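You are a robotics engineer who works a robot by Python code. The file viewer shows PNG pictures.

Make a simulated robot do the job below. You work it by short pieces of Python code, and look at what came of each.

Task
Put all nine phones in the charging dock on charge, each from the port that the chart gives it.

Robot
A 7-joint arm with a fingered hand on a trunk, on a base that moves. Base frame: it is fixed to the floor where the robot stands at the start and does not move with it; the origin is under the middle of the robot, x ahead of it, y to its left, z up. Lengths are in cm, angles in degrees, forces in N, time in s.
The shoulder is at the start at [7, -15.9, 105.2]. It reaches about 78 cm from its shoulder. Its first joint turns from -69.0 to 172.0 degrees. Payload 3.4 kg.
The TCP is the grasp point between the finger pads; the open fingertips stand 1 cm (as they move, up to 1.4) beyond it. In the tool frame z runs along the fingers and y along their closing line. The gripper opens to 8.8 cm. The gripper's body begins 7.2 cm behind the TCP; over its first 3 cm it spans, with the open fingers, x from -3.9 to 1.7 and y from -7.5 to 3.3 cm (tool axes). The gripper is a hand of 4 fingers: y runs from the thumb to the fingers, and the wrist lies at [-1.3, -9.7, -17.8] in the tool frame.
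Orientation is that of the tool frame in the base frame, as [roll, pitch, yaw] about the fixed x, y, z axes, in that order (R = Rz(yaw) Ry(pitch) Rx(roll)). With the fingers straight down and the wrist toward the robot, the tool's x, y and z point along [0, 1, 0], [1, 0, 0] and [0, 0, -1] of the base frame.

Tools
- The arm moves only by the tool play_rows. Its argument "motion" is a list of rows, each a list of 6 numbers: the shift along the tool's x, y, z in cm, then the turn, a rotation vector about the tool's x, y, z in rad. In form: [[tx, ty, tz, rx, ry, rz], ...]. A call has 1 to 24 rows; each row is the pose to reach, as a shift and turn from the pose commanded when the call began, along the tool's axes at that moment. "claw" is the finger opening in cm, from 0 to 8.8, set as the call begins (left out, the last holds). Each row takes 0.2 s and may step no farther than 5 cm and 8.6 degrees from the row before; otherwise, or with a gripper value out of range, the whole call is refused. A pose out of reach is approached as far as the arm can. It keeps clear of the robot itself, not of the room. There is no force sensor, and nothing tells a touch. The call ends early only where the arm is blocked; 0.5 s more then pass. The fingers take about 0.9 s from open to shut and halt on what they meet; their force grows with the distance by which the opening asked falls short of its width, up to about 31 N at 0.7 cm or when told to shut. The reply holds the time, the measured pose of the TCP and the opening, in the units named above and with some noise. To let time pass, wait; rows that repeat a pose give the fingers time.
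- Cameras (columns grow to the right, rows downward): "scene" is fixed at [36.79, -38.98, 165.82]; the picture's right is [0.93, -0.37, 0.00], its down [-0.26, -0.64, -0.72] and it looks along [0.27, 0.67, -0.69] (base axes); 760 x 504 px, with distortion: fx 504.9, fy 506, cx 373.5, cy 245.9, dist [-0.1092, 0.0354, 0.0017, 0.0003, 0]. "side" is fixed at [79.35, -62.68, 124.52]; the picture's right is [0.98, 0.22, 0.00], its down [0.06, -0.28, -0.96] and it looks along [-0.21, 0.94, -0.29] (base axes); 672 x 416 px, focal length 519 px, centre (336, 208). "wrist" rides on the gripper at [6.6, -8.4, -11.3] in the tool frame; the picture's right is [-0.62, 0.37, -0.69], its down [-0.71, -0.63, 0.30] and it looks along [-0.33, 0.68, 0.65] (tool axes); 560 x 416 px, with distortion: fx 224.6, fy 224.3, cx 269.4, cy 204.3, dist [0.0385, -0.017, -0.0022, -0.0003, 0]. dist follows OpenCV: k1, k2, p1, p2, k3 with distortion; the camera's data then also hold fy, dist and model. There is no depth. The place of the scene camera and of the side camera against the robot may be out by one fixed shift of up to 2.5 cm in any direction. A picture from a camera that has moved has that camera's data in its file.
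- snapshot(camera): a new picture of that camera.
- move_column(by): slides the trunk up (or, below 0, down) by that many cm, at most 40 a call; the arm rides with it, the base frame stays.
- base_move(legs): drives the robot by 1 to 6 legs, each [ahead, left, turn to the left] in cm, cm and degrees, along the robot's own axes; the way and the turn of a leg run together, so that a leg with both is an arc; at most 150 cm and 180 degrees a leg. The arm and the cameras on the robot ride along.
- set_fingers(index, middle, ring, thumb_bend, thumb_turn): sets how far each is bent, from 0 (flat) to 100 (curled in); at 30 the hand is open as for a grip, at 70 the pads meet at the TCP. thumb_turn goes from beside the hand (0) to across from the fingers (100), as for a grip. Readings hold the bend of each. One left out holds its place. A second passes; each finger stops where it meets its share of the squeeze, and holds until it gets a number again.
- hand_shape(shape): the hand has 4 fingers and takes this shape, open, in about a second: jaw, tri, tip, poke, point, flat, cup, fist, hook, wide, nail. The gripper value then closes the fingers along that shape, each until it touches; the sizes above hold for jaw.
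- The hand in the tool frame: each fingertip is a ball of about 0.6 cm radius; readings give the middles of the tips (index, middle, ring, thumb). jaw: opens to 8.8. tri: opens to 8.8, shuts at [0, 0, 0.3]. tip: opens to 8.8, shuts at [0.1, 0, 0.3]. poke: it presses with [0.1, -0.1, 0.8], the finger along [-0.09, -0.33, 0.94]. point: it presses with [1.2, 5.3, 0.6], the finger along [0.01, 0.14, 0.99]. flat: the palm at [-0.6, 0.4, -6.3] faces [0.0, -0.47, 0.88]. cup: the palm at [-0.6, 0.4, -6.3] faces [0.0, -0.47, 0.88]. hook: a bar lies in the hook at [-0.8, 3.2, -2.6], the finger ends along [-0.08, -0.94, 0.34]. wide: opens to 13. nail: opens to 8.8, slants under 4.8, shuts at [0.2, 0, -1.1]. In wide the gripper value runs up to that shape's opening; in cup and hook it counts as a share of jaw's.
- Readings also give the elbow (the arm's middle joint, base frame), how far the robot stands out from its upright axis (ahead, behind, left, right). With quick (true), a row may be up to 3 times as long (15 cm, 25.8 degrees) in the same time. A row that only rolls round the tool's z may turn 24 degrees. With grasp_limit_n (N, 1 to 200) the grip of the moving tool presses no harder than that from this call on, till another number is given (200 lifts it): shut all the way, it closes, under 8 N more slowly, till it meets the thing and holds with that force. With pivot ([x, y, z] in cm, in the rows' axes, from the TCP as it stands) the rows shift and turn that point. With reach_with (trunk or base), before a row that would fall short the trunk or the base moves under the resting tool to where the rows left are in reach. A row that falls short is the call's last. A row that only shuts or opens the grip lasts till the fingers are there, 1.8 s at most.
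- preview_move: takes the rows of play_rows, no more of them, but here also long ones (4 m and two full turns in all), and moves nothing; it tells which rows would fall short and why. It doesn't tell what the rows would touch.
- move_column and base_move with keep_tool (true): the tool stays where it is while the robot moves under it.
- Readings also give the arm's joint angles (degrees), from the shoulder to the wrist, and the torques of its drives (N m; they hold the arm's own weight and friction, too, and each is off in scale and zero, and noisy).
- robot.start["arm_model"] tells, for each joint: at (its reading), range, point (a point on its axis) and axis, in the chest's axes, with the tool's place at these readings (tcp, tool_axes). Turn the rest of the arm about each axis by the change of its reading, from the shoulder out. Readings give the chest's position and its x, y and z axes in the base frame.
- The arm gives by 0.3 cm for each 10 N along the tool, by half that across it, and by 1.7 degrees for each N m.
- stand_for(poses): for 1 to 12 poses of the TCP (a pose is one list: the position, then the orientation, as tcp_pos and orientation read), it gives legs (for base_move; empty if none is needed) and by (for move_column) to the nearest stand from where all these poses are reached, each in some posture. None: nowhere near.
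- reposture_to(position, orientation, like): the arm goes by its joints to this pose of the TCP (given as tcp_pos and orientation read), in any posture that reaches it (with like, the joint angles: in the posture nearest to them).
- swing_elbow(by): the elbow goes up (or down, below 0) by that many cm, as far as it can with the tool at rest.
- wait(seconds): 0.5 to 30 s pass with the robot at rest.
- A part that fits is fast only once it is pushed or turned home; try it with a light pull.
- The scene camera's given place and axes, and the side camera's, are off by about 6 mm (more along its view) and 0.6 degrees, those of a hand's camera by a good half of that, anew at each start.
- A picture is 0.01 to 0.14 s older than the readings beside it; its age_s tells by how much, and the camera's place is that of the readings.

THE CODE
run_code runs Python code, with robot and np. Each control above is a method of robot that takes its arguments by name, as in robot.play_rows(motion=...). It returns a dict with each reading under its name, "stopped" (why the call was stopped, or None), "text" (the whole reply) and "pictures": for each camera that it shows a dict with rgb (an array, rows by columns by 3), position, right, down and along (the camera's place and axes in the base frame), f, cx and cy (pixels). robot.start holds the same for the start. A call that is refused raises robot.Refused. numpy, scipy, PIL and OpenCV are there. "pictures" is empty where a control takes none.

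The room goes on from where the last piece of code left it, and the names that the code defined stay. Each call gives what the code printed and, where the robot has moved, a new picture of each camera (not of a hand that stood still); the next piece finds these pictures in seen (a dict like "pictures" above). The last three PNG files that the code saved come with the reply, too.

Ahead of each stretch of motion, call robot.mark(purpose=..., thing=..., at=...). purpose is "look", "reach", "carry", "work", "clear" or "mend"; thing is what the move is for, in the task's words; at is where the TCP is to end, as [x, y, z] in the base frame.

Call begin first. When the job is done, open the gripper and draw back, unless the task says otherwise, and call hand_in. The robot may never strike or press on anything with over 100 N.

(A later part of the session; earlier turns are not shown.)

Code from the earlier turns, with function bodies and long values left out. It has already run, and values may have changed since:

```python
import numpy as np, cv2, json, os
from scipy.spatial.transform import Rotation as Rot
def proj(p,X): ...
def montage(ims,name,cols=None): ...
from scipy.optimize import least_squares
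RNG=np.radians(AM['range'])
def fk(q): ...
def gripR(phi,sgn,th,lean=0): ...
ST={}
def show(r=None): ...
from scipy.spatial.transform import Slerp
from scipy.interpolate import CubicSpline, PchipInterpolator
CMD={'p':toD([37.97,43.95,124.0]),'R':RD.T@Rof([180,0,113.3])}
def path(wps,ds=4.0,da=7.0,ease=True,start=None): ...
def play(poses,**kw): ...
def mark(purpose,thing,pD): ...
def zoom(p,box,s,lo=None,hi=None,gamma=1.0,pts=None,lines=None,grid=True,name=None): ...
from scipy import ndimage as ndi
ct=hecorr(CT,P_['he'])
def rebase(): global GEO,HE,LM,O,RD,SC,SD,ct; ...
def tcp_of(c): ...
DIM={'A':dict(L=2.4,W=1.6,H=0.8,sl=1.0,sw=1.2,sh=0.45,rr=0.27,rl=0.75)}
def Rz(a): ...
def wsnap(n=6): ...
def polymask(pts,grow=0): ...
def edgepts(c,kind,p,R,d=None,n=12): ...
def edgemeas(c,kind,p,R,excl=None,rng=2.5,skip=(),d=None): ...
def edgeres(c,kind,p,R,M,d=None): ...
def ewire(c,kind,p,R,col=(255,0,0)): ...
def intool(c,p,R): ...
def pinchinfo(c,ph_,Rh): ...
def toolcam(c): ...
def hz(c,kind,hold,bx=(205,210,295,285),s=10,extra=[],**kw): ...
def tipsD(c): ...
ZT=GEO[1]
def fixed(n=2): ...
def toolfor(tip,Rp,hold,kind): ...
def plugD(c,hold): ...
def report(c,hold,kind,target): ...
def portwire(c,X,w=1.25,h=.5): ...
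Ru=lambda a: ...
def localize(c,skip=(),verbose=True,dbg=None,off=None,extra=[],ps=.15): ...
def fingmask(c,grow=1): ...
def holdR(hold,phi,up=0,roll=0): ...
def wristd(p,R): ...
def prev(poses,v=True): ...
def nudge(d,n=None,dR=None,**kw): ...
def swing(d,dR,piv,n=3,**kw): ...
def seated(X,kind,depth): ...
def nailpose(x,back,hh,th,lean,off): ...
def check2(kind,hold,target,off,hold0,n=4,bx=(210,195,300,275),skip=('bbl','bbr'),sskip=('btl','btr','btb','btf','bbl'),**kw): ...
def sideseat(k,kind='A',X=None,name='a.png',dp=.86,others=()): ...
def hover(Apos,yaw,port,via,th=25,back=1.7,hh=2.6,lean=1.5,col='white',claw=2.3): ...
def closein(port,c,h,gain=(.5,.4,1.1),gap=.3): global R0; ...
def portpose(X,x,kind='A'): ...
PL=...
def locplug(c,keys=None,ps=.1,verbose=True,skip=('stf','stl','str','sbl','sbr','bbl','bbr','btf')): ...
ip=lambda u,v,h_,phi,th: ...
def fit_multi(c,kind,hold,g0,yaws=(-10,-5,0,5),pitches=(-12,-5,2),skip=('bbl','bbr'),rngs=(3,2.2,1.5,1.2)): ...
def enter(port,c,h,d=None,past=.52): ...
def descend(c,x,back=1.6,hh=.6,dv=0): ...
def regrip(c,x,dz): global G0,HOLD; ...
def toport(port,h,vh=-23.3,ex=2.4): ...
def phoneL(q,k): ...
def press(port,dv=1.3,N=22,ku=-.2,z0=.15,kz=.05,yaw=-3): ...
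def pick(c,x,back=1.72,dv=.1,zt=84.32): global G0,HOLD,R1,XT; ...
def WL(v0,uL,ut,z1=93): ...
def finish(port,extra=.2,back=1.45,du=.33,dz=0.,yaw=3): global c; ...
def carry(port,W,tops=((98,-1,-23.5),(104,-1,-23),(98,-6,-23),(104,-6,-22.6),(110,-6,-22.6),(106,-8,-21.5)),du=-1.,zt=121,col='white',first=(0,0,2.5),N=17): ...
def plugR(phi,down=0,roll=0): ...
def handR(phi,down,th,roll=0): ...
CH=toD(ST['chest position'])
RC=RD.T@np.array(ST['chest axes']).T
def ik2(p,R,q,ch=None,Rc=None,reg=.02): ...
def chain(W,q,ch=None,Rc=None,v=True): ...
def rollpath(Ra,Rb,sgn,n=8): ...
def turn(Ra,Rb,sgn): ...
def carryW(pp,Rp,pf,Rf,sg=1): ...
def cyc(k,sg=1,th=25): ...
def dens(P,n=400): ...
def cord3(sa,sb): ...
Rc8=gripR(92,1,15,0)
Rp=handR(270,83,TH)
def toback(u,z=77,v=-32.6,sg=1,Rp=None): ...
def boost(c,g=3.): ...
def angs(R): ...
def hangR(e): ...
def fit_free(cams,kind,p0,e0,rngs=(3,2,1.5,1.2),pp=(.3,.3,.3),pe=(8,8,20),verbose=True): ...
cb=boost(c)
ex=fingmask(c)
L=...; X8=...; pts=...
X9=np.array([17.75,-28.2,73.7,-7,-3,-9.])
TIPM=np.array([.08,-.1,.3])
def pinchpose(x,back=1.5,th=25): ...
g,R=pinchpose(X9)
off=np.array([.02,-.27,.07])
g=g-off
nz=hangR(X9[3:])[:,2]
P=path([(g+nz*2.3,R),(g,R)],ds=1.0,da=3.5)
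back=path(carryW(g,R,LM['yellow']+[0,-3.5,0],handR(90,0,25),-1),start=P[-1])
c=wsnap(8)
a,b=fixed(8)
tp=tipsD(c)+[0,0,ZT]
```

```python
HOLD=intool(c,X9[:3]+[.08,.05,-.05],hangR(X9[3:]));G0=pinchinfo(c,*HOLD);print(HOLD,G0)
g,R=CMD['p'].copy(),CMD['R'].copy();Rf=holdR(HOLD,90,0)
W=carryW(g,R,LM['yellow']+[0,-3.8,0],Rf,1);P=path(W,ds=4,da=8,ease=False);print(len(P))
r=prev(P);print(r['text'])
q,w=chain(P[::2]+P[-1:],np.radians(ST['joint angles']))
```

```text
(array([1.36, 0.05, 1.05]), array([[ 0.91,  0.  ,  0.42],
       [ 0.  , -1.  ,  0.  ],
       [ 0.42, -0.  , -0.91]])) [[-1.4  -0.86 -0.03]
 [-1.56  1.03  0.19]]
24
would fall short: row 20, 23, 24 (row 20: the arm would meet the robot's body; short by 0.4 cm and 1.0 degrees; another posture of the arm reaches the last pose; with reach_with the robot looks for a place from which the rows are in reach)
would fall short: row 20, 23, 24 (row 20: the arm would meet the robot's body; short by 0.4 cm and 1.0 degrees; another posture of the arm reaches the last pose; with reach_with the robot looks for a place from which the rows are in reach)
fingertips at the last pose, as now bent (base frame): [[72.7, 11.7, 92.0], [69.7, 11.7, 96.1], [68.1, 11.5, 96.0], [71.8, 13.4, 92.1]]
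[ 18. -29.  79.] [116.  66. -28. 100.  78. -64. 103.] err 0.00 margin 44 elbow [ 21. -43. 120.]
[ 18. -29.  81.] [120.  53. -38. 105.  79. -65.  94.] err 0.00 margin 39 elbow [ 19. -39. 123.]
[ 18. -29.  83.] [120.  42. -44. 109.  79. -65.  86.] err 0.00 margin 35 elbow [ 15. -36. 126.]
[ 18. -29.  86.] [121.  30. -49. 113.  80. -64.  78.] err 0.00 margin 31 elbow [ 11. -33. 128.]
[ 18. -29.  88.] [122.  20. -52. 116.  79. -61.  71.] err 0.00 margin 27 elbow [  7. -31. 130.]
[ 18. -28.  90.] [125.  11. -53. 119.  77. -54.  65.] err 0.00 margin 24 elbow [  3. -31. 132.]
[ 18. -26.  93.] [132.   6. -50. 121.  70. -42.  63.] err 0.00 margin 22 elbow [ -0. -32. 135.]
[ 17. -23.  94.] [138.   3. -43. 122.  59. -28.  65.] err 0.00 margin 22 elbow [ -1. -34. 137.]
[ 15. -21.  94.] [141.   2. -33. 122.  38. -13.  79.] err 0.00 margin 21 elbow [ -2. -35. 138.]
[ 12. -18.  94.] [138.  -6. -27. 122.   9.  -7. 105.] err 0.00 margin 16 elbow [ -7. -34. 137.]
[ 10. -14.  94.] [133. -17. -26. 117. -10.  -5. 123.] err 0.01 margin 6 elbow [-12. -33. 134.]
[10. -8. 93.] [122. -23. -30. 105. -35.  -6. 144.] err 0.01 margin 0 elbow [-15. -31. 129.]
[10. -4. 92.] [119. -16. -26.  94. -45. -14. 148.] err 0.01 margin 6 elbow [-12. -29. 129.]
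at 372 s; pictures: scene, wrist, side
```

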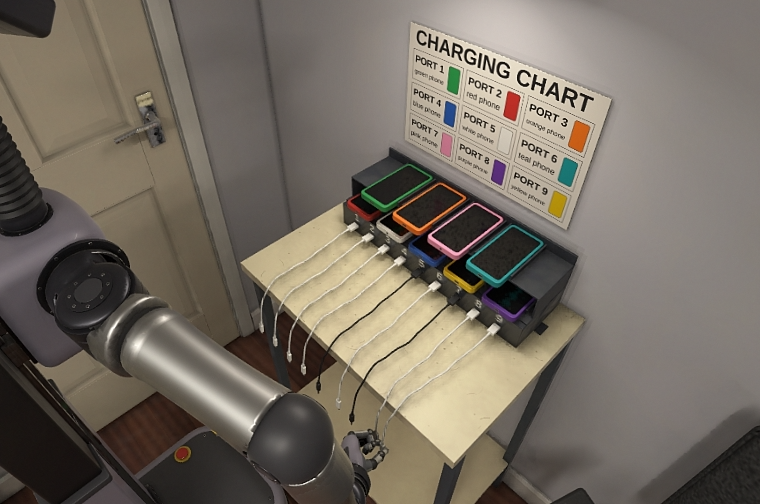

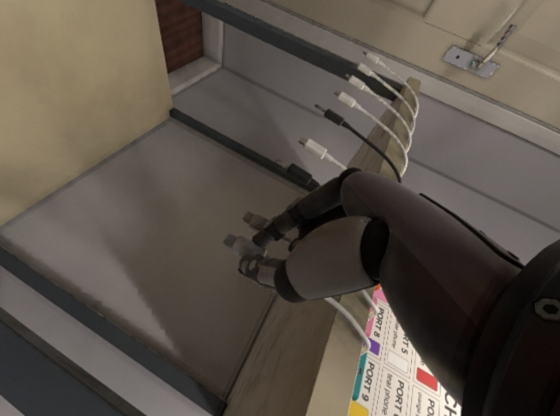

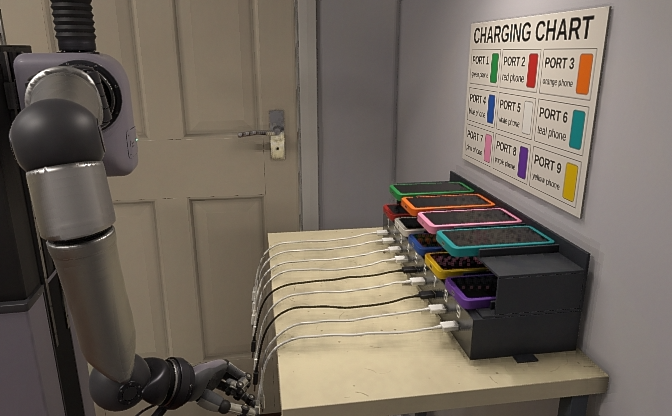

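```python
def fkD(q,ch=None,Rc=None):
    ch=CH if ch is None else ch;Rc=RC if Rc is None else Rc
    p,R,_,_=fk(q);return ch+Rc@p,Rc@R
qa=np.radians(ST['joint angles']);qb,e=ik2(LM['yellow']+[0,-8,1],Rf,np.radians([120,34,24,93,70,62,-16]));print(np.degrees(qb),e)
for t in np.linspace(0,1,11):
    p,R_=fkD(qa+(qb-qa)*t);print(round(t,1),p,'plug dir',R_@HOLD[1][:,0],'tool z',R_[:,2])
```

```text
[126.25  40.81  22.65 106.51  64.    66.83 -11.53] 0.00017695657656948793
0.0 [ 17.71 -28.29  75.52] plug dir [ 0.04 -0.12 -0.99] tool z [ 0.16  0.84 -0.52]
0.1 [ 16.3  -25.04  74.96] plug dir [ 0.31 -0.09 -0.95] tool z [ 0.13  0.86 -0.48]
0.2 [ 14.94 -22.03  74.97] plug dir [ 0.54  0.01 -0.84] tool z [ 0.07  0.89 -0.45]
0.3 [ 13.67 -19.26  75.51] plug dir [ 0.71  0.16 -0.69] tool z [-0.02  0.9  -0.43]
0.4 [ 12.53 -16.75  76.54] plug dir [ 0.8   0.33 -0.5 ] tool z [-0.12  0.89 -0.44]
0.5 [ 11.57 -14.51  78.04] plug dir [ 0.79  0.52 -0.31] tool z [-0.21  0.85 -0.48]
0.6 [ 10.8  -12.56  80.01] plug dir [ 0.71  0.69 -0.14] tool z [-0.28  0.78 -0.56]
0.7 [ 10.26 -10.91  82.47] plug dir [ 0.55  0.83 -0.01] tool z [-0.3   0.7  -0.65]
0.8 [ 9.92 -9.57 85.47] plug dir [0.36 0.93 0.06] tool z [-0.26  0.61 -0.75]
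0.9 [ 9.74 -8.57 89.03] plug dir [0.16 0.98 0.06] tool z [-0.16  0.51 -0.84]
1.0 [ 9.61 -7.99 93.2 ] plug dir [0. 1. 0.] tool z [ 0.    0.42 -0.91]
at 372 s; pictures: none, as the robot has not moved
```

```python
def jpath(qa,qb,pts,ts,pa,pb,ds=4.2,da=8.,nmin=0,v=False):
    """positions through pts (at blend values ts); the wrist joints blend from qa to qb"""
    n=60;s=np.linspace(0,1,n);PP=np.array([pa[0]]+list(pts)+[pb[0]],float);tt=np.r_[0,ts,1]
    L=np.r_[0,np.cumsum(np.linalg.norm(np.diff(PP,axis=0),axis=1)/4+np.diff(tt)*22)];L/=L[-1]
    ps=PchipInterpolator(L,PP)(s);t_=PchipInterpolator(L,tt)(s);Rs=[];qs=[];dq=np.zeros(4)
    ea=Rot.from_matrix(pa[1]@fkD(qa)[1].T).as_rotvec();eb=Rot.from_matrix(pb[1]@fkD(qb)[1].T).as_rotvec()
    for p,t in zip(ps,t_):
        q=qa+(qb-qa)*t
        r=least_squares(lambda d:np.r_[fkD(np.r_[q[:4]+d,q[4:]])[0]-p,.3*d],dq);dq=r.x;q[:4]+=dq
        qs.append(q);Rs.append(Rot.from_rotvec(ea*(1-t)+eb*t).as_matrix()@fkD(q)[1])
    RR=Rot.from_matrix(np.array(Rs));c=np.r_[0,np.cumsum(np.maximum(np.linalg.norm(np.diff(ps,axis=0),axis=1)/ds,np.degrees((RR[:-1].inv()*RR[1:]).magnitude())/da))]
    m=max(nmin,int(np.ceil(c[-1])));x=np.arange(1,m+1)/m*c[-1];x[-1]=c[-1]
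    P=list(zip(PchipInterpolator(c,ps)(x),Slerp(c,RR)(x).as_matrix()));P[-1]=(np.array(pb[0],float),pb[1])
    if v:
        for i in range(0,n,6): print(np.round(ps[i]),np.round(np.degrees(qs[i])),'x',np.round(Rs[i][:,0],1),'z',np.round(Rs[i][:,2],1))
    return P
pb=(LM['yellow']+[0,-6,1.],Rf);qb,e=ik2(*pb,qb)
P=jpath(qa,qb,[g+[0,-.7,4],(18,-29.8,84),(18,-28.5,90),(16,-23,94),(11.5,-14,95)],[.03,.2,.42,.65,.88],(g,R),pb,v=True);print(len(P))
r=prev(P+[(LM['yellow']+[0,-1,0],Rf)])
```

```text
[ 18. -28.  75.] [ 98.  76.  -4.  92.  73. -57. 108.] x [-0.  -0.5 -0.8] z [ 0.2  0.8 -0.5]
[ 18. -29.  81.] [ 97. 109.  16. 108.  72. -48.  99.] x [-0.3 -0.3 -0.9] z [ 0.4  0.8 -0.4]
[ 18. -30.  84.] [ 93. 121.  28. 118.  71. -33.  84.] x [-0.1 -0.3 -0.9] z [ 0.5  0.8 -0.3]
[ 18. -29.  87.] [ 92. 129.  37. 125.  71. -19.  70.] x [ 0.1 -0.3 -0.9] z [ 0.5  0.8 -0.2]
[ 18. -28.  90.] [ 93. 134.  45. 130.  70.  -5.  56.] x [ 0.4 -0.3 -0.8] z [ 0.5  0.9 -0.1]
[ 17. -26.  92.] [ 96. 134.  50. 132.  69.   8.  43.] x [ 0.7 -0.3 -0.7] z [ 0.3  0.9 -0.1]
[ 16. -23.  94.] [102. 129.  54. 132.  69.  22.  29.] x [ 0.9 -0.1 -0.4] z [ 0.1  1.  -0.1]
[ 14. -20.  95.] [109. 121.  54. 129.  68.  34.  17.] x [ 1.   0.1 -0.2] z [-0.1  1.  -0.1]
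[ 12. -16.  95.] [118. 107.  49. 124.  67.  46.   5.] x [0.9 0.3 0.1] z [-0.3  0.9 -0.3]
[ 11. -11.  95.] [139.  43.  11. 115.  67.  57.  -6.] x [0.1 0.9 0.5] z [-0.1  0.5 -0.9]
32
would fall short: row 23, 24 (row 23: joint 5 at its end (1 is at the shoulder); short by 3.1 cm and 174.0 degrees; another posture of the arm reaches the last pose; with reach_with the robot looks for a place from which the rows are in reach)
at 372 s; pictures: scene, wrist, side
```

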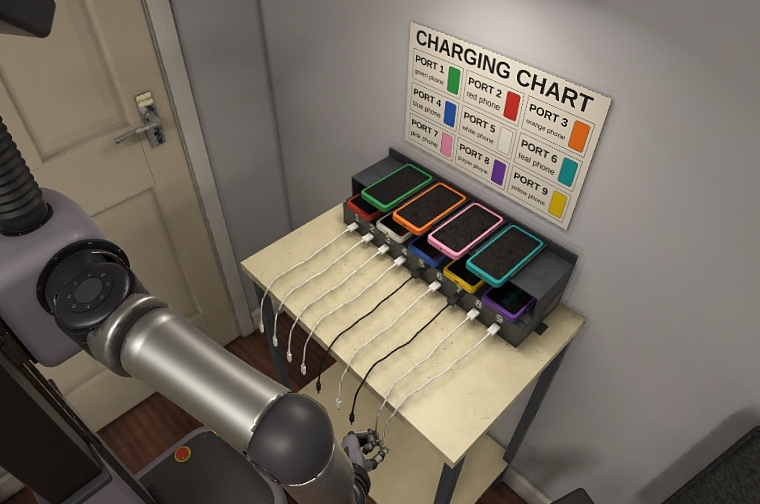

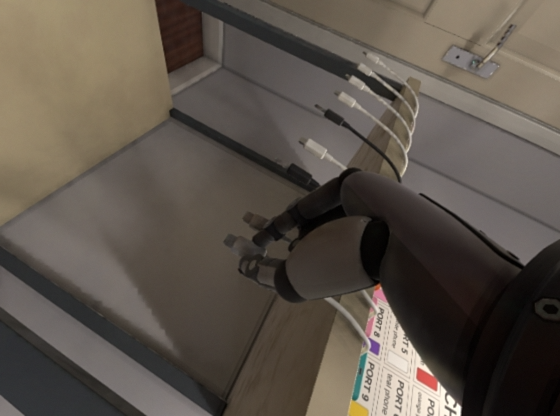

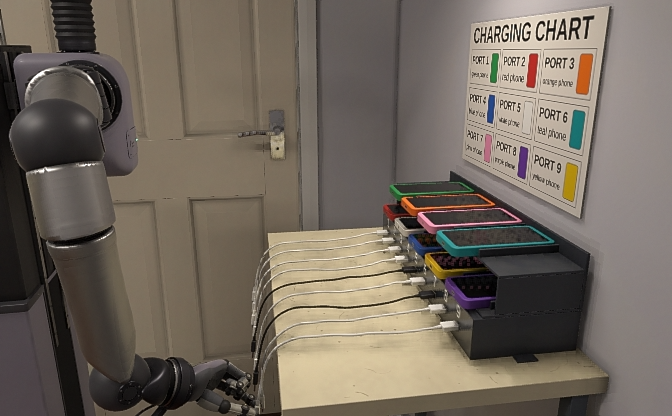

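```python
def rows(poses):
    out=[];last=np.zeros(3)
    for p,R in poses:
        rv=Rot.from_matrix(CMD['R'].T@R).as_rotvec();n=np.linalg.norm(rv)
        if n>1e-6:
            alt=rv*(1-2*np.pi/n)
            if np.linalg.norm(alt-last)<np.linalg.norm(rv-last): rv=alt
        last=rv;out.append([float(v) for v in np.r_[CMD['R'].T@(p-CMD['p']),rv]])
    return out
def emu(P,q,p0,R0_,ch=None,Rc=None,k=0.,sub=3,qp=None,wq=None):
    ch=CH if ch is None else ch;Rc=RC if Rc is None else Rc;mid=RNG.mean(1);half=(RNG[:,1]-RNG[:,0])/2;Q=[];q=q.copy();wq=np.ones(7) if wq is None else wq
    for p,R in P:
        rv=Rot.from_matrix(R@R0_.T).as_rotvec()
        for j in range(1,sub+1):
            pt=Rc.T@(p0+(p-p0)*j/sub-ch);Rt=Rc.T@Rot.from_rotvec(rv*j/sub).as_matrix()@R0_
            for it in range(3):
                pp,RR,J,_=fk(q);e=np.r_[pt-pp,20*Rot.from_matrix(Rt@RR.T).as_rotvec()];J=J.copy();J[3:]*=20
                Ji=(J*wq).T@np.linalg.inv((J*wq)@J.T+.05*np.eye(6));dq=Ji@e
                if it==0: dq+=(np.eye(7)-Ji@J)@(-k*((q-mid)/half)**3)
                q=np.clip(q+dq,RNG[:,0],RNG[:,1])
        Q.append(np.r_[np.degrees(q),np.linalg.norm(e)]);p0,R0_=p,R
    return np.array(Q)
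s0=(np.array([13.6,-22,86.1]),Rc8);T=turn(Rp,Rc8,1)
Wt=[(np.array([14.2,-22.3,88.8]),T(.99)),(np.array([15,-24,92]),T(.85)),(np.array([15.5,-29,91]),T(.52)),(np.array([15.2,-32.5,84.5]),T(.2)),(np.array([15,-32.6,77.3]),Rp)]
Pt=path(Wt,ds=3.4,da=8.2,ease=False,start=s0);print(len(Pt))
for k in (0,.01,.03,.06,.1,.2,.4):
    Q=emu(Pt,np.radians([132.7,45.4,0.2,126.5,50.9,62.3,-0.5]),*s0,k=k);print(k,np.round(Q[11]),np.round(Q[-1]))
print('true [107.7, 72.7, -21.2, 97.5, 67.8, -67.9, 106.6]')
```

```text
23
0 [170.  50. -42. 117. 151.  39. -38.   2.] [170.  75. -86.  87. 164.  77. -43.  37.]
0.01 [170.  50. -42. 117. 151.  39. -38.   2.] [170.  75. -86.  87. 164.  77. -43.  37.]
0.03 [170.  50. -42. 117. 151.  39. -38.   2.] [170.  75. -86.  87. 164.  77. -44.  37.]
0.06 [170.  50. -42. 117. 151.  39. -38.   2.] [170.  76. -86.  87. 164.  76. -44.  37.]
0.1 [170.  50. -42. 117. 151.  39. -38.   2.] [170.  76. -86.  87. 164.  76. -45.  36.]
0.2 [170.  50. -42. 117. 151.  40. -38.   2.] [170.  77. -84.  86. 164.  75. -46.  35.]
0.4 [170.  50. -42. 117. 150.  40. -38.   2.] [170.  79. -81.  85. 164.  72. -49.  33.]
true [107.7, 72.7, -21.2, 97.5, 67.8, -67.9, 106.6]
at 372 s; pictures: none, as the robot has not moved
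```

```python
def carryP(g,R,pf,Rf,sg=1,tilt=0,yaw=0,du=0,zm=0,ds=4.4,da=8.3,start=None):
    T=turn(R,Rf,sg);u=g[0];uf,zf=pf[0],pf[2]
    def O(t): w=np.sin(np.pi*t);return Rz(yaw*w)@Ru(tilt*w)@T(t)
    K=[(g+[0,-.6,3.8],.04),((u,-29.6,83.5),.2),((u+du*.4,-28.5,89.5),.42),((u*.7+uf*.3+du,-23,max(94,zf-2)+zm),.66),((uf+du*.7,-14,zf+2+zm*.7),.9),(pf,1)]
    return path([(np.array(p,float),O(t)) for p,t in K],ds=ds,da=da,ease=False,start=start)
pf=LM['yellow']+[0,-4.3,.3]
def ok(P):
    r=prev(P,v=False);t=r['text'].split('\n')[0];return 'OK' if t.startswith('every') else t[18:95]
for tilt in(-20,-10,0,10,20):
    for yaw in(-20,0,20):
        for du in(0,4):
            P=carryP(g,R,pf,Rf,1,tilt,yaw,du);print(tilt,yaw,du,len(P),ok(P+[(pf+[0,3.5,0],Rf)]))
```

```text
-20 -20 0 24 row 18 (row 18: the arm would meet the robot's body; short by 0.5 cm and 3.0 
-20 -20 4 24 row 21 (row 21: the arm would meet the robot's body; short by 1.8 cm and 5.0 
-20 0 0 24 row 19 (row 19: the arm would meet the robot's body; short by 0.6 cm and 2.0 
-20 0 4 24 row 21 (row 21: the arm would meet the robot's body; short by 1.5 cm and 4.0 
-20 20 0 25 OK
-20 20 4 24 OK
-10 -20 0 23 row 19 (row 19: the arm would meet the robot's body; short by 1.2 cm and 5.0 
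-10 -20 4 23 row 20 (row 20: the arm would meet the robot's body; short by 0.6 cm and 2.0 
-10 0 0 24 row 19 (row 19: the arm would meet the robot's body; short by 0.6 cm and 2.0 
-10 0 4 24 OK
-10 20 0 24 OK
-10 20 4 24 OK
0 -20 0 23 row 18 (row 18: the arm would meet the robot's body; short by 0.5 cm and 2.0 
0 -20 4 23 row 20 (row 20: the arm would meet the robot's body; short by 1.4 cm and 5.0 
0 0 0 24 row 19 (row 19: the arm would meet the robot's body; short by 0.5 cm and 2.0 
0 0 4 24 OK
0 20 0 24 OK
0 20 4 24 OK
10 -20 0 23 row 18 (row 18: the arm would meet the robot's body; short by 0.6 cm and 2.0 
10 -20 4 23 row 20 (row 20: the arm would meet the robot's body; short by 1.9 cm and 7.0 
10 0 0 24 OK
10 0 4 24 OK
10 20 0 24 OK
10 20 4 24 OK
20 -20 0 24 OK
20 -20 4 24 OK
20 0 0 23 row 20, 21, 22 (row 20: the arm would meet the robot's body; short by 1.3 cm 
20 0 4 24 OK
20 20 0 25 OK
20 20 4 25 OK
at 372 s; pictures: scene, wrist, side
```

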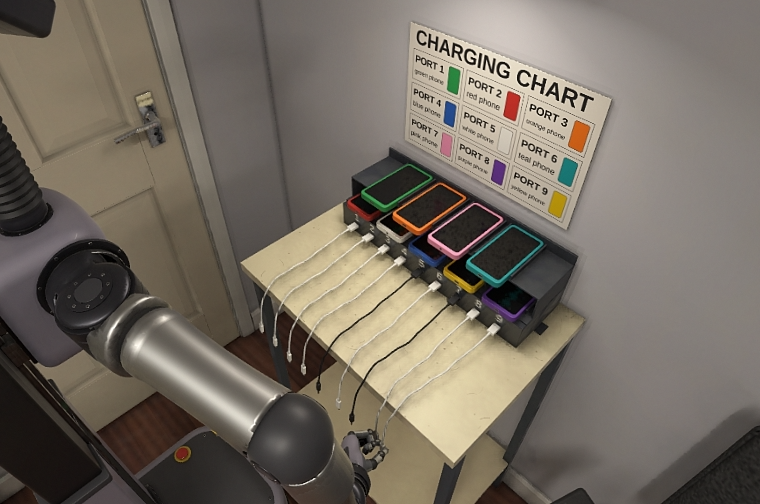

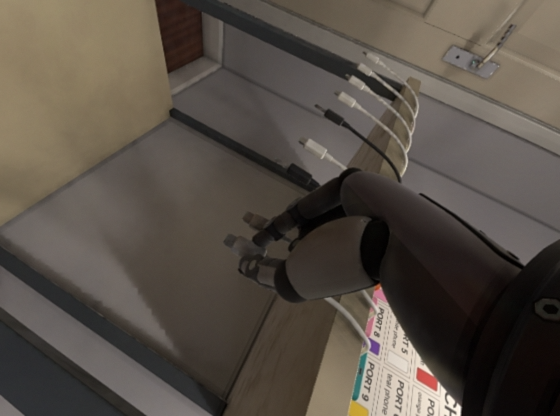

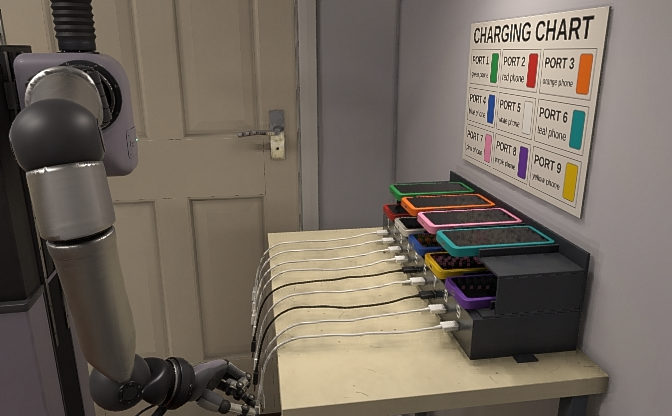

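```python
pre=toolfor(LM['yellow']+[0,-2.0,.15],Rz(90),HOLD,'C');print(pre[0])
P=carryP(g,R,pre[0],pre[1],1,5,18,3);print(len(P),ok(P))
mark('carry','USB-C plug of the port 9 cable to the yellow phone',pre[0])
play(P,claw=0,grasp_limit_n=14);show()
c=localize(wsnap(6),off=np.array([0,-.2,0]));h=fit_multi(c,'C',HOLD,G0,yaws=(-5,0,5),pitches=(-8,0,8))
hz(c,'C',h,(205,205,290,285),11,gamma=.8,name='a.png')
```

```text
[ 9.57 -4.32 92.71]
24 OK
t 377.4 tcpD [ 9.5  -4.23 92.61] ori [-179.9, -24.8, 21.6] open 0.62 stopped None 
 q [125.2, -4.7, -14.1, 96.0, 106.1, 23.9, -13.8] tau [13.4, -0.23, -1.69, -3.8, -0.2, 0.32, -0.18] 
 tips [[0.39, 0.83, 0.34], [-0.65, -0.12, -4.9], [-2.12, -0.37, -5.51], [0.43, -0.99, 0.16]] bend [67.0, 100.0, 100.0, 67.0, 100.0] elbow [ -6.94 -29.88 131.56] chest [7.53, 18.68, 117.69]
loc +- [0.02 0.02 0.02] pts 2/2 edges 46/46 | tcp [ 9.5  -4.43 92.62] off [-0.07 -0.11 -0.09] [-0.25  0.21  0.15]
multi score 8.7 of 10 turn from hold [-0.13 -4.76 -1.82] tip [2.22 0.07 1.48]
at 377 s; pictures: scene, wrist, side, a.png
```

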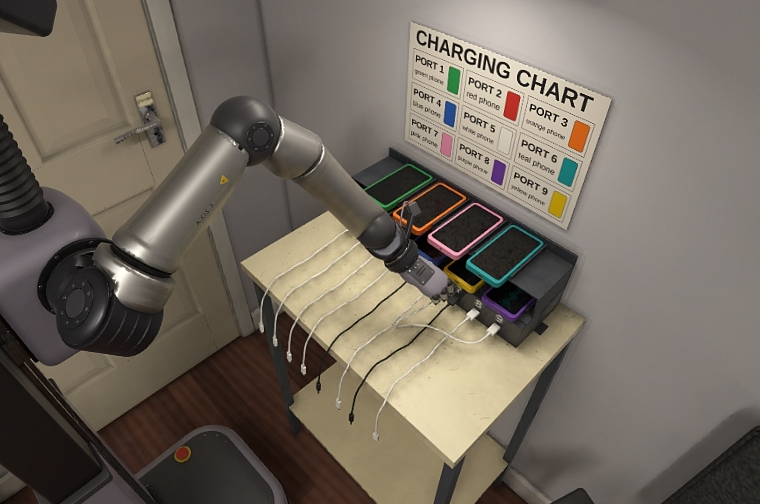

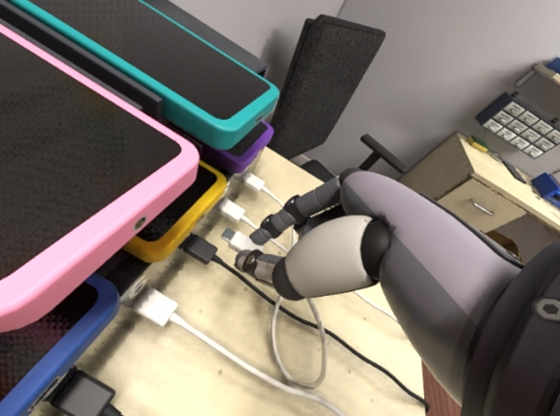

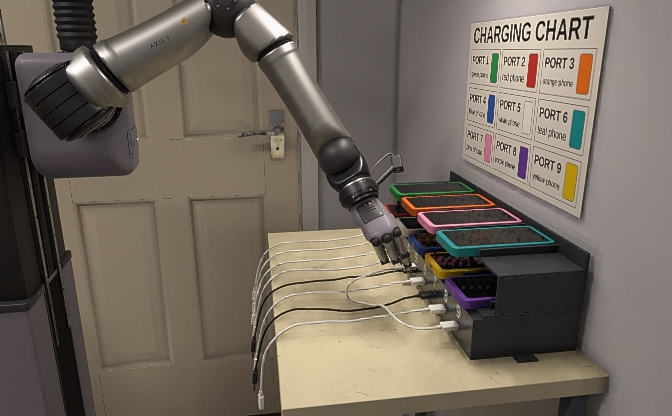

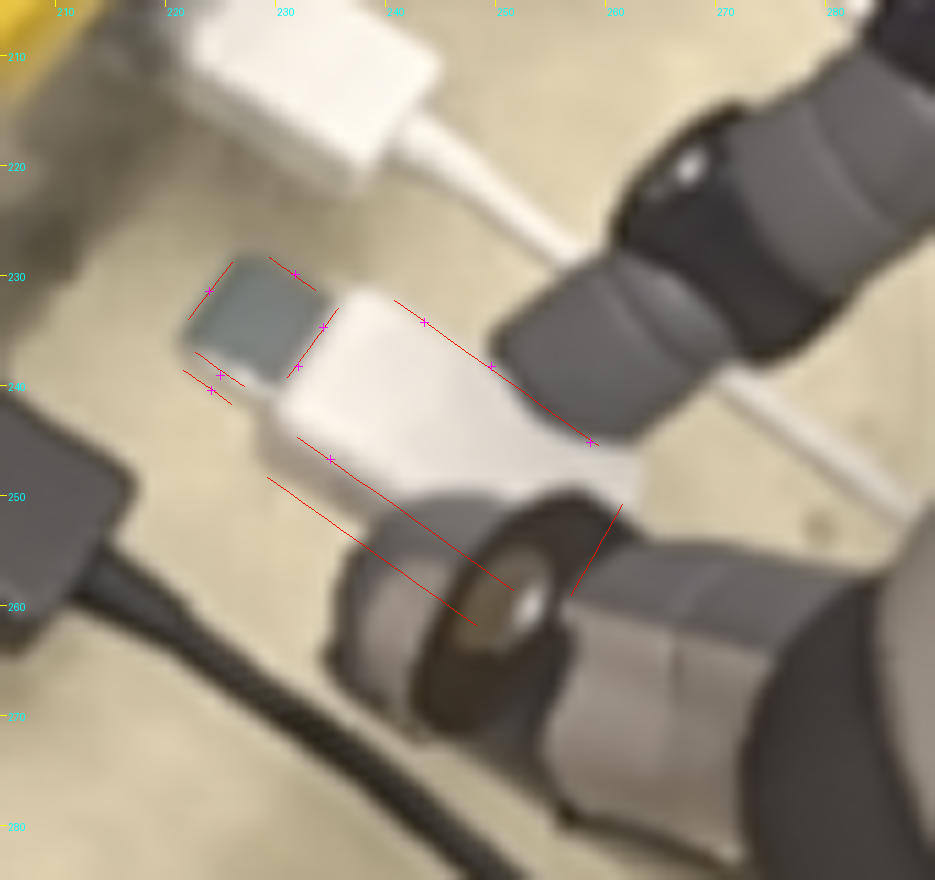

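```python
X=LM['yellow'];report(c,h,'C',X);a,b=fixed(12);Hw=plugD(c,h);T_=[]
for q in(b,a):
    uv=proj(q,Hw[0])[0];bx=(uv[0]-17,uv[1]-11,uv[0]+23,uv[1]+11)
    T_+=[zoom(q,bx,15,gamma=.8),zoom(q,bx,15,gamma=.8,lines=ewire(q,'C',*Hw)+[portwire(q,X,.97,.35)])]
montage(T_,'a.png',2)
zoom(c,(170,170,290,290),8,gamma=.9,lines=[portwire(c,X,.97,.35)],name='b.png')
```

```text
tip-target [-0.05 -1.8   0.01] roll,pitch(down+),yaw [ 0.14 -4.5  -1.68]
at 377 s; pictures: a.png, b.png
```

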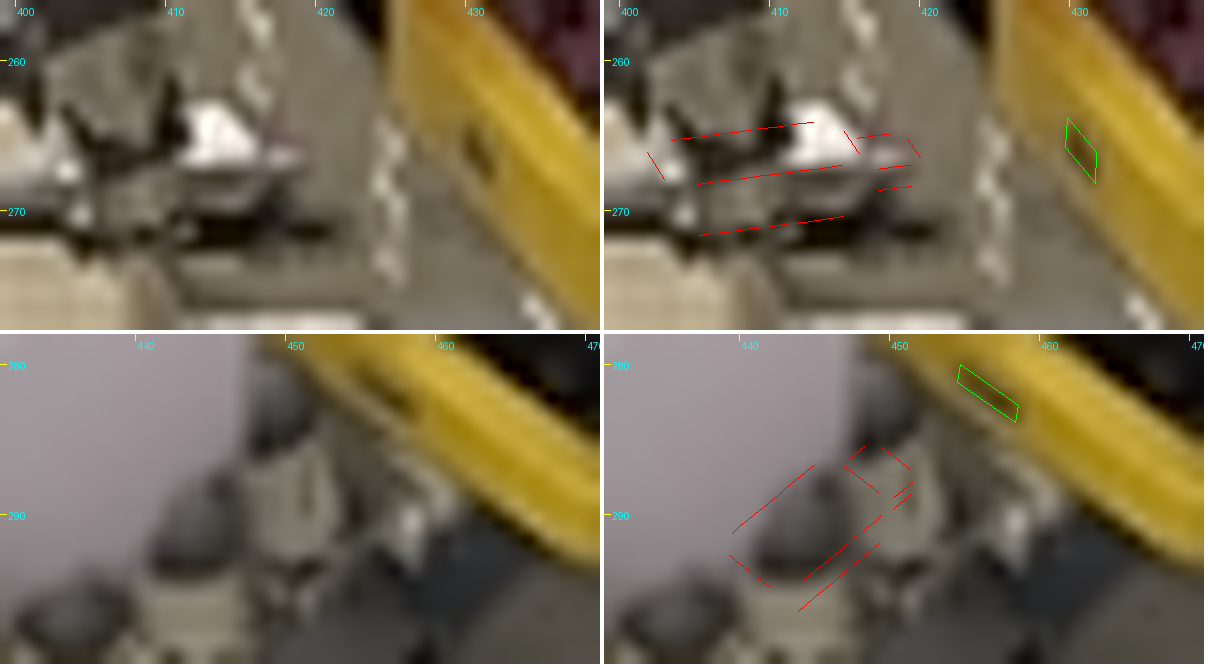

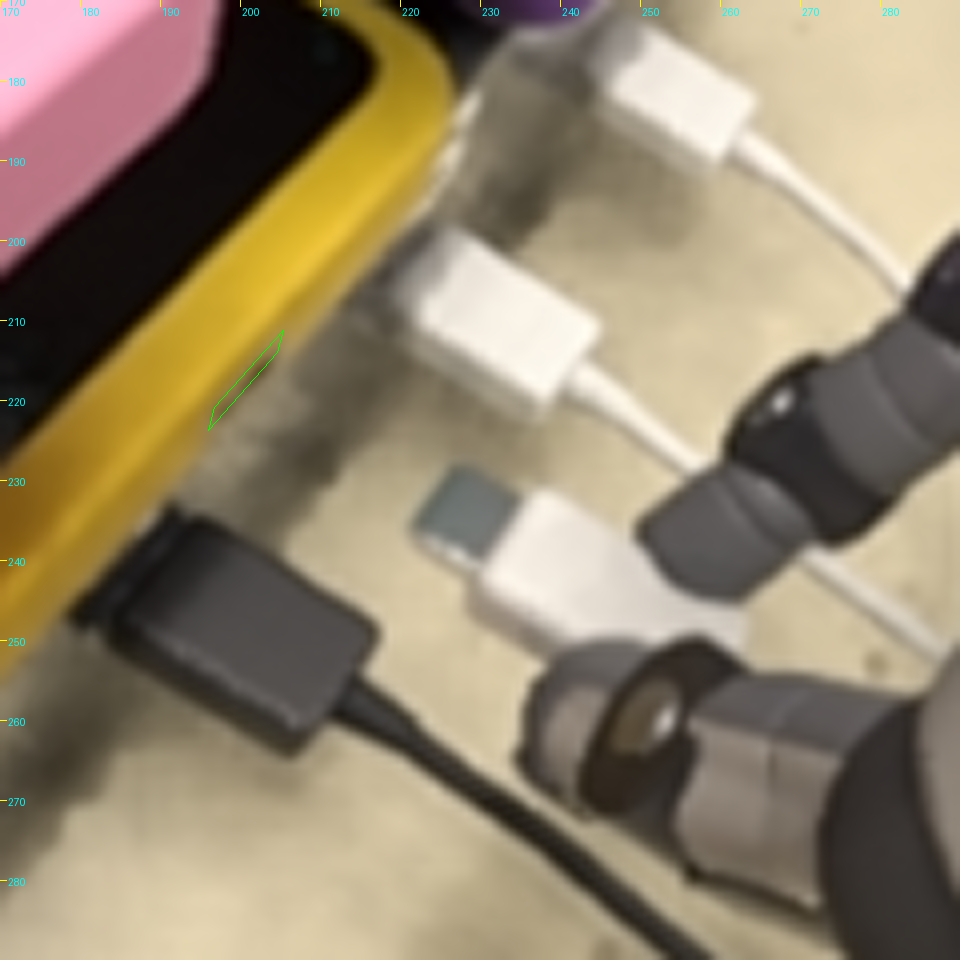

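```python
g_=b['avg'].mean(2)
for x in(412,413,414,415): print(x,np.round(g_[259:273,x]).astype(int))
print('model',{k:np.round(proj(b,v[[-1]])[0],2) for k,v in edgepts(b,'C',*Hw).items() if k in('btl','btr','bbr','stl','str','sbr')})
for k in(6,8):
    E=edgepts(b,*PL[k]);u1=proj(b,E['btl'][[4]])[0];x=int(u1[0]+1.5);y0=int(u1[1])-4
    e={n:np.interp(x+.5,*proj(b,E[n]).T) for n in('btl','btr','bbr')};print(k,x,y0,np.round(g_[y0:y0+14,x]).astype(int),e)
```

```text
412 [ 88  91  87  93 206 245 216 217  65  54  67  12  13  17]
413 [ 89  88  90  94 220 226 222 178  53  53  78  15   7  21]
414 [ 89  85  88  67 118 226 235 169  56  55  93  19   7  22]
415 [ 84 119 144 112  66 104 206 158  66  75  68  11   5  24]
model {'btl': array([412.97, 264.15]), 'stl': array([418.04, 264.94]), 'btr': array([414.86, 267.05]), 'bbr': array([414.98, 270.47]), 'str': array([419.44, 267.  ]), 'sbr': array([419.48, 268.43])}
6 416 274 [ 85  86  75 179 207 200 208 187 123 109 114 119  74  77] {'btl': np.float64(278.0405214431604), 'btr': np.float64(281.8581979788352), 'bbr': np.float64(285.776362087915)}
8 435 300 [ 79  76  70  60 150 216 206 209 215 196 152 125 132 104] {'btl': np.float64(304.47826034418745), 'btr': np.float64(309.0842800314167), 'bbr': np.float64(313.40226096449777)}
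at 377 s; pictures: none, as the robot has not moved
```

```python
def band(b,kind,p,R,xs=(-.5,-.38),dark=False,verbose=True):
    """rows of the upper and lower edge of the plug's bright top face in the side picture, in the columns through its top centre line"""
    g_=b['avg'].mean(2).astype(np.float32);out=[]
    for x in xs:
        uv=proj(b,p+R@[x,0,DIM[kind]['H']/2])[0];s=np.arange(-5,5.01,.1)
        pr=cv2.remap(g_,np.full((1,len(s)),uv[0]-.5,np.float32),(uv[1]+s-.5)[None].astype(np.float32),cv2.INTER_LINEAR)[0]
        i=25+np.argmax(ndi.uniform_filter1d(pr,21)[25:-25]);hi=pr[i-8:i+9].mean()
        up=pr[:i];lo=pr[i:];t1=(hi+np.median(up[max(0,i-42):max(3,i-28)]))/2;t2=(hi+np.median(lo[min(28,len(lo)-3):42]))/2
        j=np.where(up<t1)[0];k=np.where(lo<t2)[0]
        if not len(j) or not len(k): continue
        y1,y2=s[j[-1]]+.05,s[i+k[0]]-.05;out.append((np.array([x,0,DIM[kind]['H']/2]),uv[0],uv[1]+(y1+y2)/2))
        if verbose: print('band x',x,'col %.1f centre off %.2f width %.2f hi %d'%(uv[0],(y1+y2)/2,y2-y1,hi))
    return out
def fit3(c,b,kind,hold,g0,man,skip=('bbr',),rngs=(2.5,1.8,1.3,1.1),hold0=None,pz=.12,sr=4,sm=.25,verbose=True):
    q=toolcam(c);tp=np.array(c['st']['fingertips'])[[0,3]];mid=tp.mean(0);gm=g0.mean(0);ex=fingmask(c);h0=hold0 or hold
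    def un(x):
        R=h0[1]@Rot.from_rotvec(np.radians(x[3:])).as_matrix();return mid-R@(gm+x[:3]),R
    x=np.r_[hold[1].T@(mid-hold[0])-gm,np.degrees(Rot.from_matrix(h0[1].T@hold[1]).as_rotvec())]
    def sres(x):
        p,R=plugD(c,un(x));r=[]
        for P_,col,row in man:
            uv=proj(b,np.array([p+R@P_,p+R@(P_+[.5,0,0])]));r.append((uv[0,1]+(col-uv[0,0])*(uv[1,1]-uv[0,1])/(uv[1,0]-uv[0,0])-row)/sm)
        return np.array(r)
    for rg in rngs:
        M=edgemeas(q,kind,*un(x),ex,rg,skip)
        f=lambda x:np.r_[edgeres(q,kind,*un(x),M),sres(x),x[0]/.25,x[1]/.06,x[2]/pz,x[3]/sr,x[4]/8,x[5]/8]
        s=least_squares(f,x,loss='soft_l1');x=s.x
    h=un(x);c['M']=M
    if verbose: print('d',x,'+-',np.sqrt(np.diag(np.linalg.pinv(s.jac.T@s.jac))),'side',sres(x)*sm,[(m[0],round(float(e*m[4]),1)) for m,e in zip(M,edgeres(q,kind,*h,M))])
    return h
def fingmask(c,grow=1):
    tp=np.array(c['st']['fingertips']);m=np.zeros((416,560),np.uint8)
    i=proj(ct,tp[0])[0];t=proj(ct,tp[3])[0];P=lambda q:tuple(int(round(v-.5)) for v in q)
    if c['st']['shape']=='nail':
        cv2.line(m,P(i+[1,-2]),P(i+[14,-15]),1,14);cv2.line(m,P(i+[14,-15]),(345,185),1,24)
        cv2.line(m,P(t+[.5,-.5]),P(t+[0,16]),1,22);cv2.line(m,P(t+[-12,22]),P(t+[-14,32]),1,24);cv2.line(m,P(t+[0,33]),P(t+[45,35]),1,34)
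    else:
        cv2.line(m,P(i+[1,-2]),P(i+[15,-12]),1,15);cv2.line(m,P(i+[15,-12]),(345,185),1,24)
        cv2.line(m,P(t),P(t+[2,8]),1,20);cv2.line(m,P(t+[9,0]),P(t+[4,12]),1,20);cv2.line(m,P(t+[14,9]),P(t+[45,9]),1,30)
    m=(m>0)|polymask([(288,246),(297,228),(345,180),(560,230),(560,416),(290,335),(276,300),(286,275),(295,260)])
    return ndi.binary_dilation(m,iterations=grow)
for k in (5,6,8,9): print(k);band(b,*PL[k],xs=(-.8,-1.3))
man=band(b,'C',*Hw);h=fit3(c,b,'C',h,G0,man,hold0=HOLD);report(c,h,'C',X);print(pinchinfo(c,*h))
m=fingmask(c);q=dict(c);q['avg']=c['avg']*(1-.3*m[...,None]);hz(q,'C',h,(212,218,272,268),18,name='a.png')
```

```text
5
band x -0.8 col 411.3 centre off -1.05 width 1.40 hi 97
band x -1.3 col 408.5 centre off 1.25 width 3.00 hi 99
6
band x -0.8 col 419.6 centre off -0.25 width 4.40 hi 200
band x -1.3 col 416.8 centre off -0.30 width 4.70 hi 202
8
band x -0.8 col 439.3 centre off -0.00 width 4.90 hi 204
band x -1.3 col 436.0 centre off 0.20 width 5.30 hi 207
9
band x -0.8 col 451.3 centre off -1.00 width 2.30 hi 205
band x -1.3 col 447.9 centre off 2.40 width 2.90 hi 207
band x -0.5 col 412.5 centre off -0.60 width 3.90 hi 225
band x -0.38 col 413.2 centre off -0.65 width 3.80 hi 225
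d [ 0.01 -0.03  0.35 -0.14 -4.69 -1.72] +- [0.02 0.04 0.07 2.33 3.36 2.12] side [-0.02  0.03] [('btl', 0.3), ('bbl', -0.6), ('stl', -1.0), ('sbl', 0.3), ('btr', -0.2), ('btr', 0.5), ('str', 0.2), ('btf', -0.2), ('btf', 0.1), ('stf', 0.0)]
tip-target [-0.09 -1.81  0.1 ] roll,pitch(down+),yaw [ 0.13 -4.43 -1.58]
[[-1.43 -0.86  0.34]
 [-1.51  0.96  0.53]]
at 377 s; pictures: a.png
```

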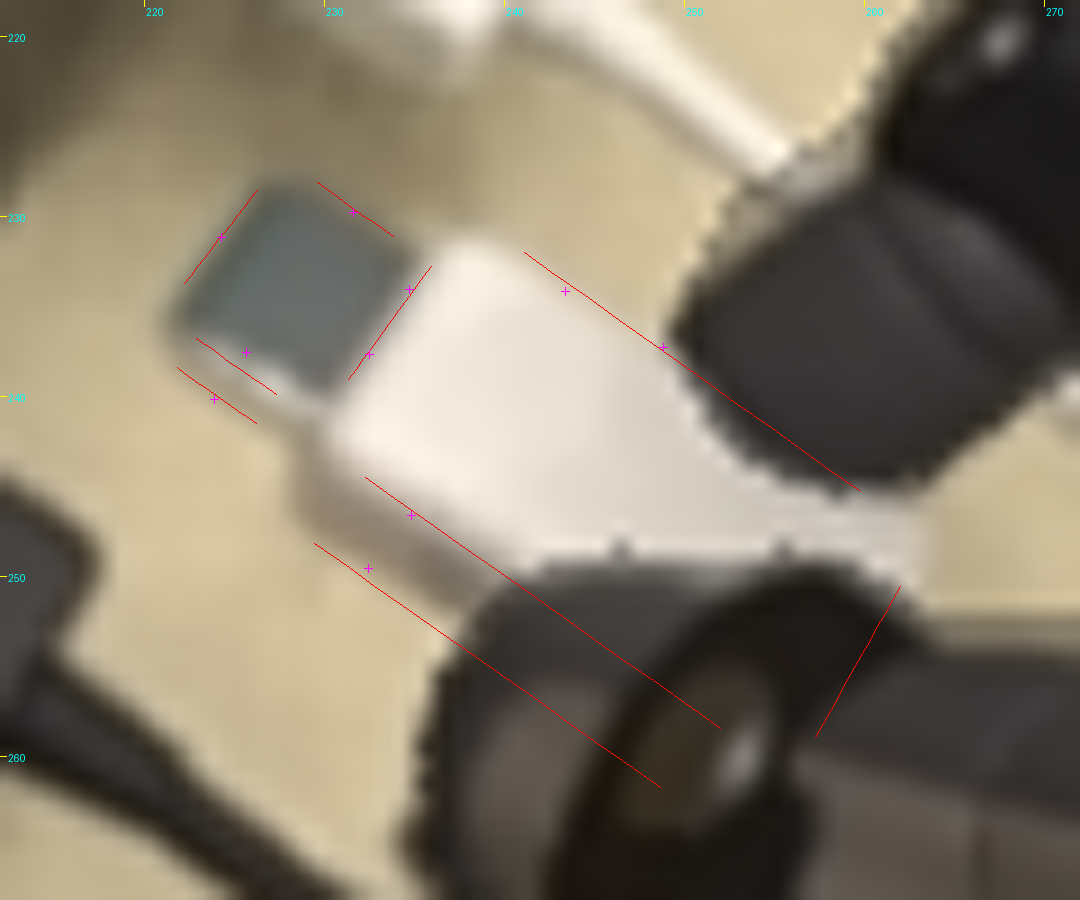

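```python
tp=tipsD(c)+[0,0,ZT];Hw=plugD(c,h);print(tp,Hw[0],proj(b,tp))
circ=lambda q,X_,r:(proj(q,X_)[0]+r*q['f']/np.linalg.norm(X_-q['position'])*np.c_[np.cos(np.linspace(0,6.3,30)),np.sin(np.linspace(0,6.3,30))],(0,255,255))
bx=(375,245,435,282)
montage([zoom(b,bx,18,gamma=.75),zoom(b,bx,18,gamma=.75,lines=ewire(b,'C',*Hw)+[circ(b,tp[0],.6)])],'a.png',1)
zoom(c,(225,215,300,290),12,lines=[circ(c,tp[0],.6),circ(c,tp[1],.6)],name='b.png')
```

```text
[[10.32 -3.93 92.47]
 [ 8.51 -3.97 92.66]] [ 9.51 -2.45 92.25] [[407.99 267.78]
 [404.52 262.24]]
at 377 s; pictures: a.png, b.png
```

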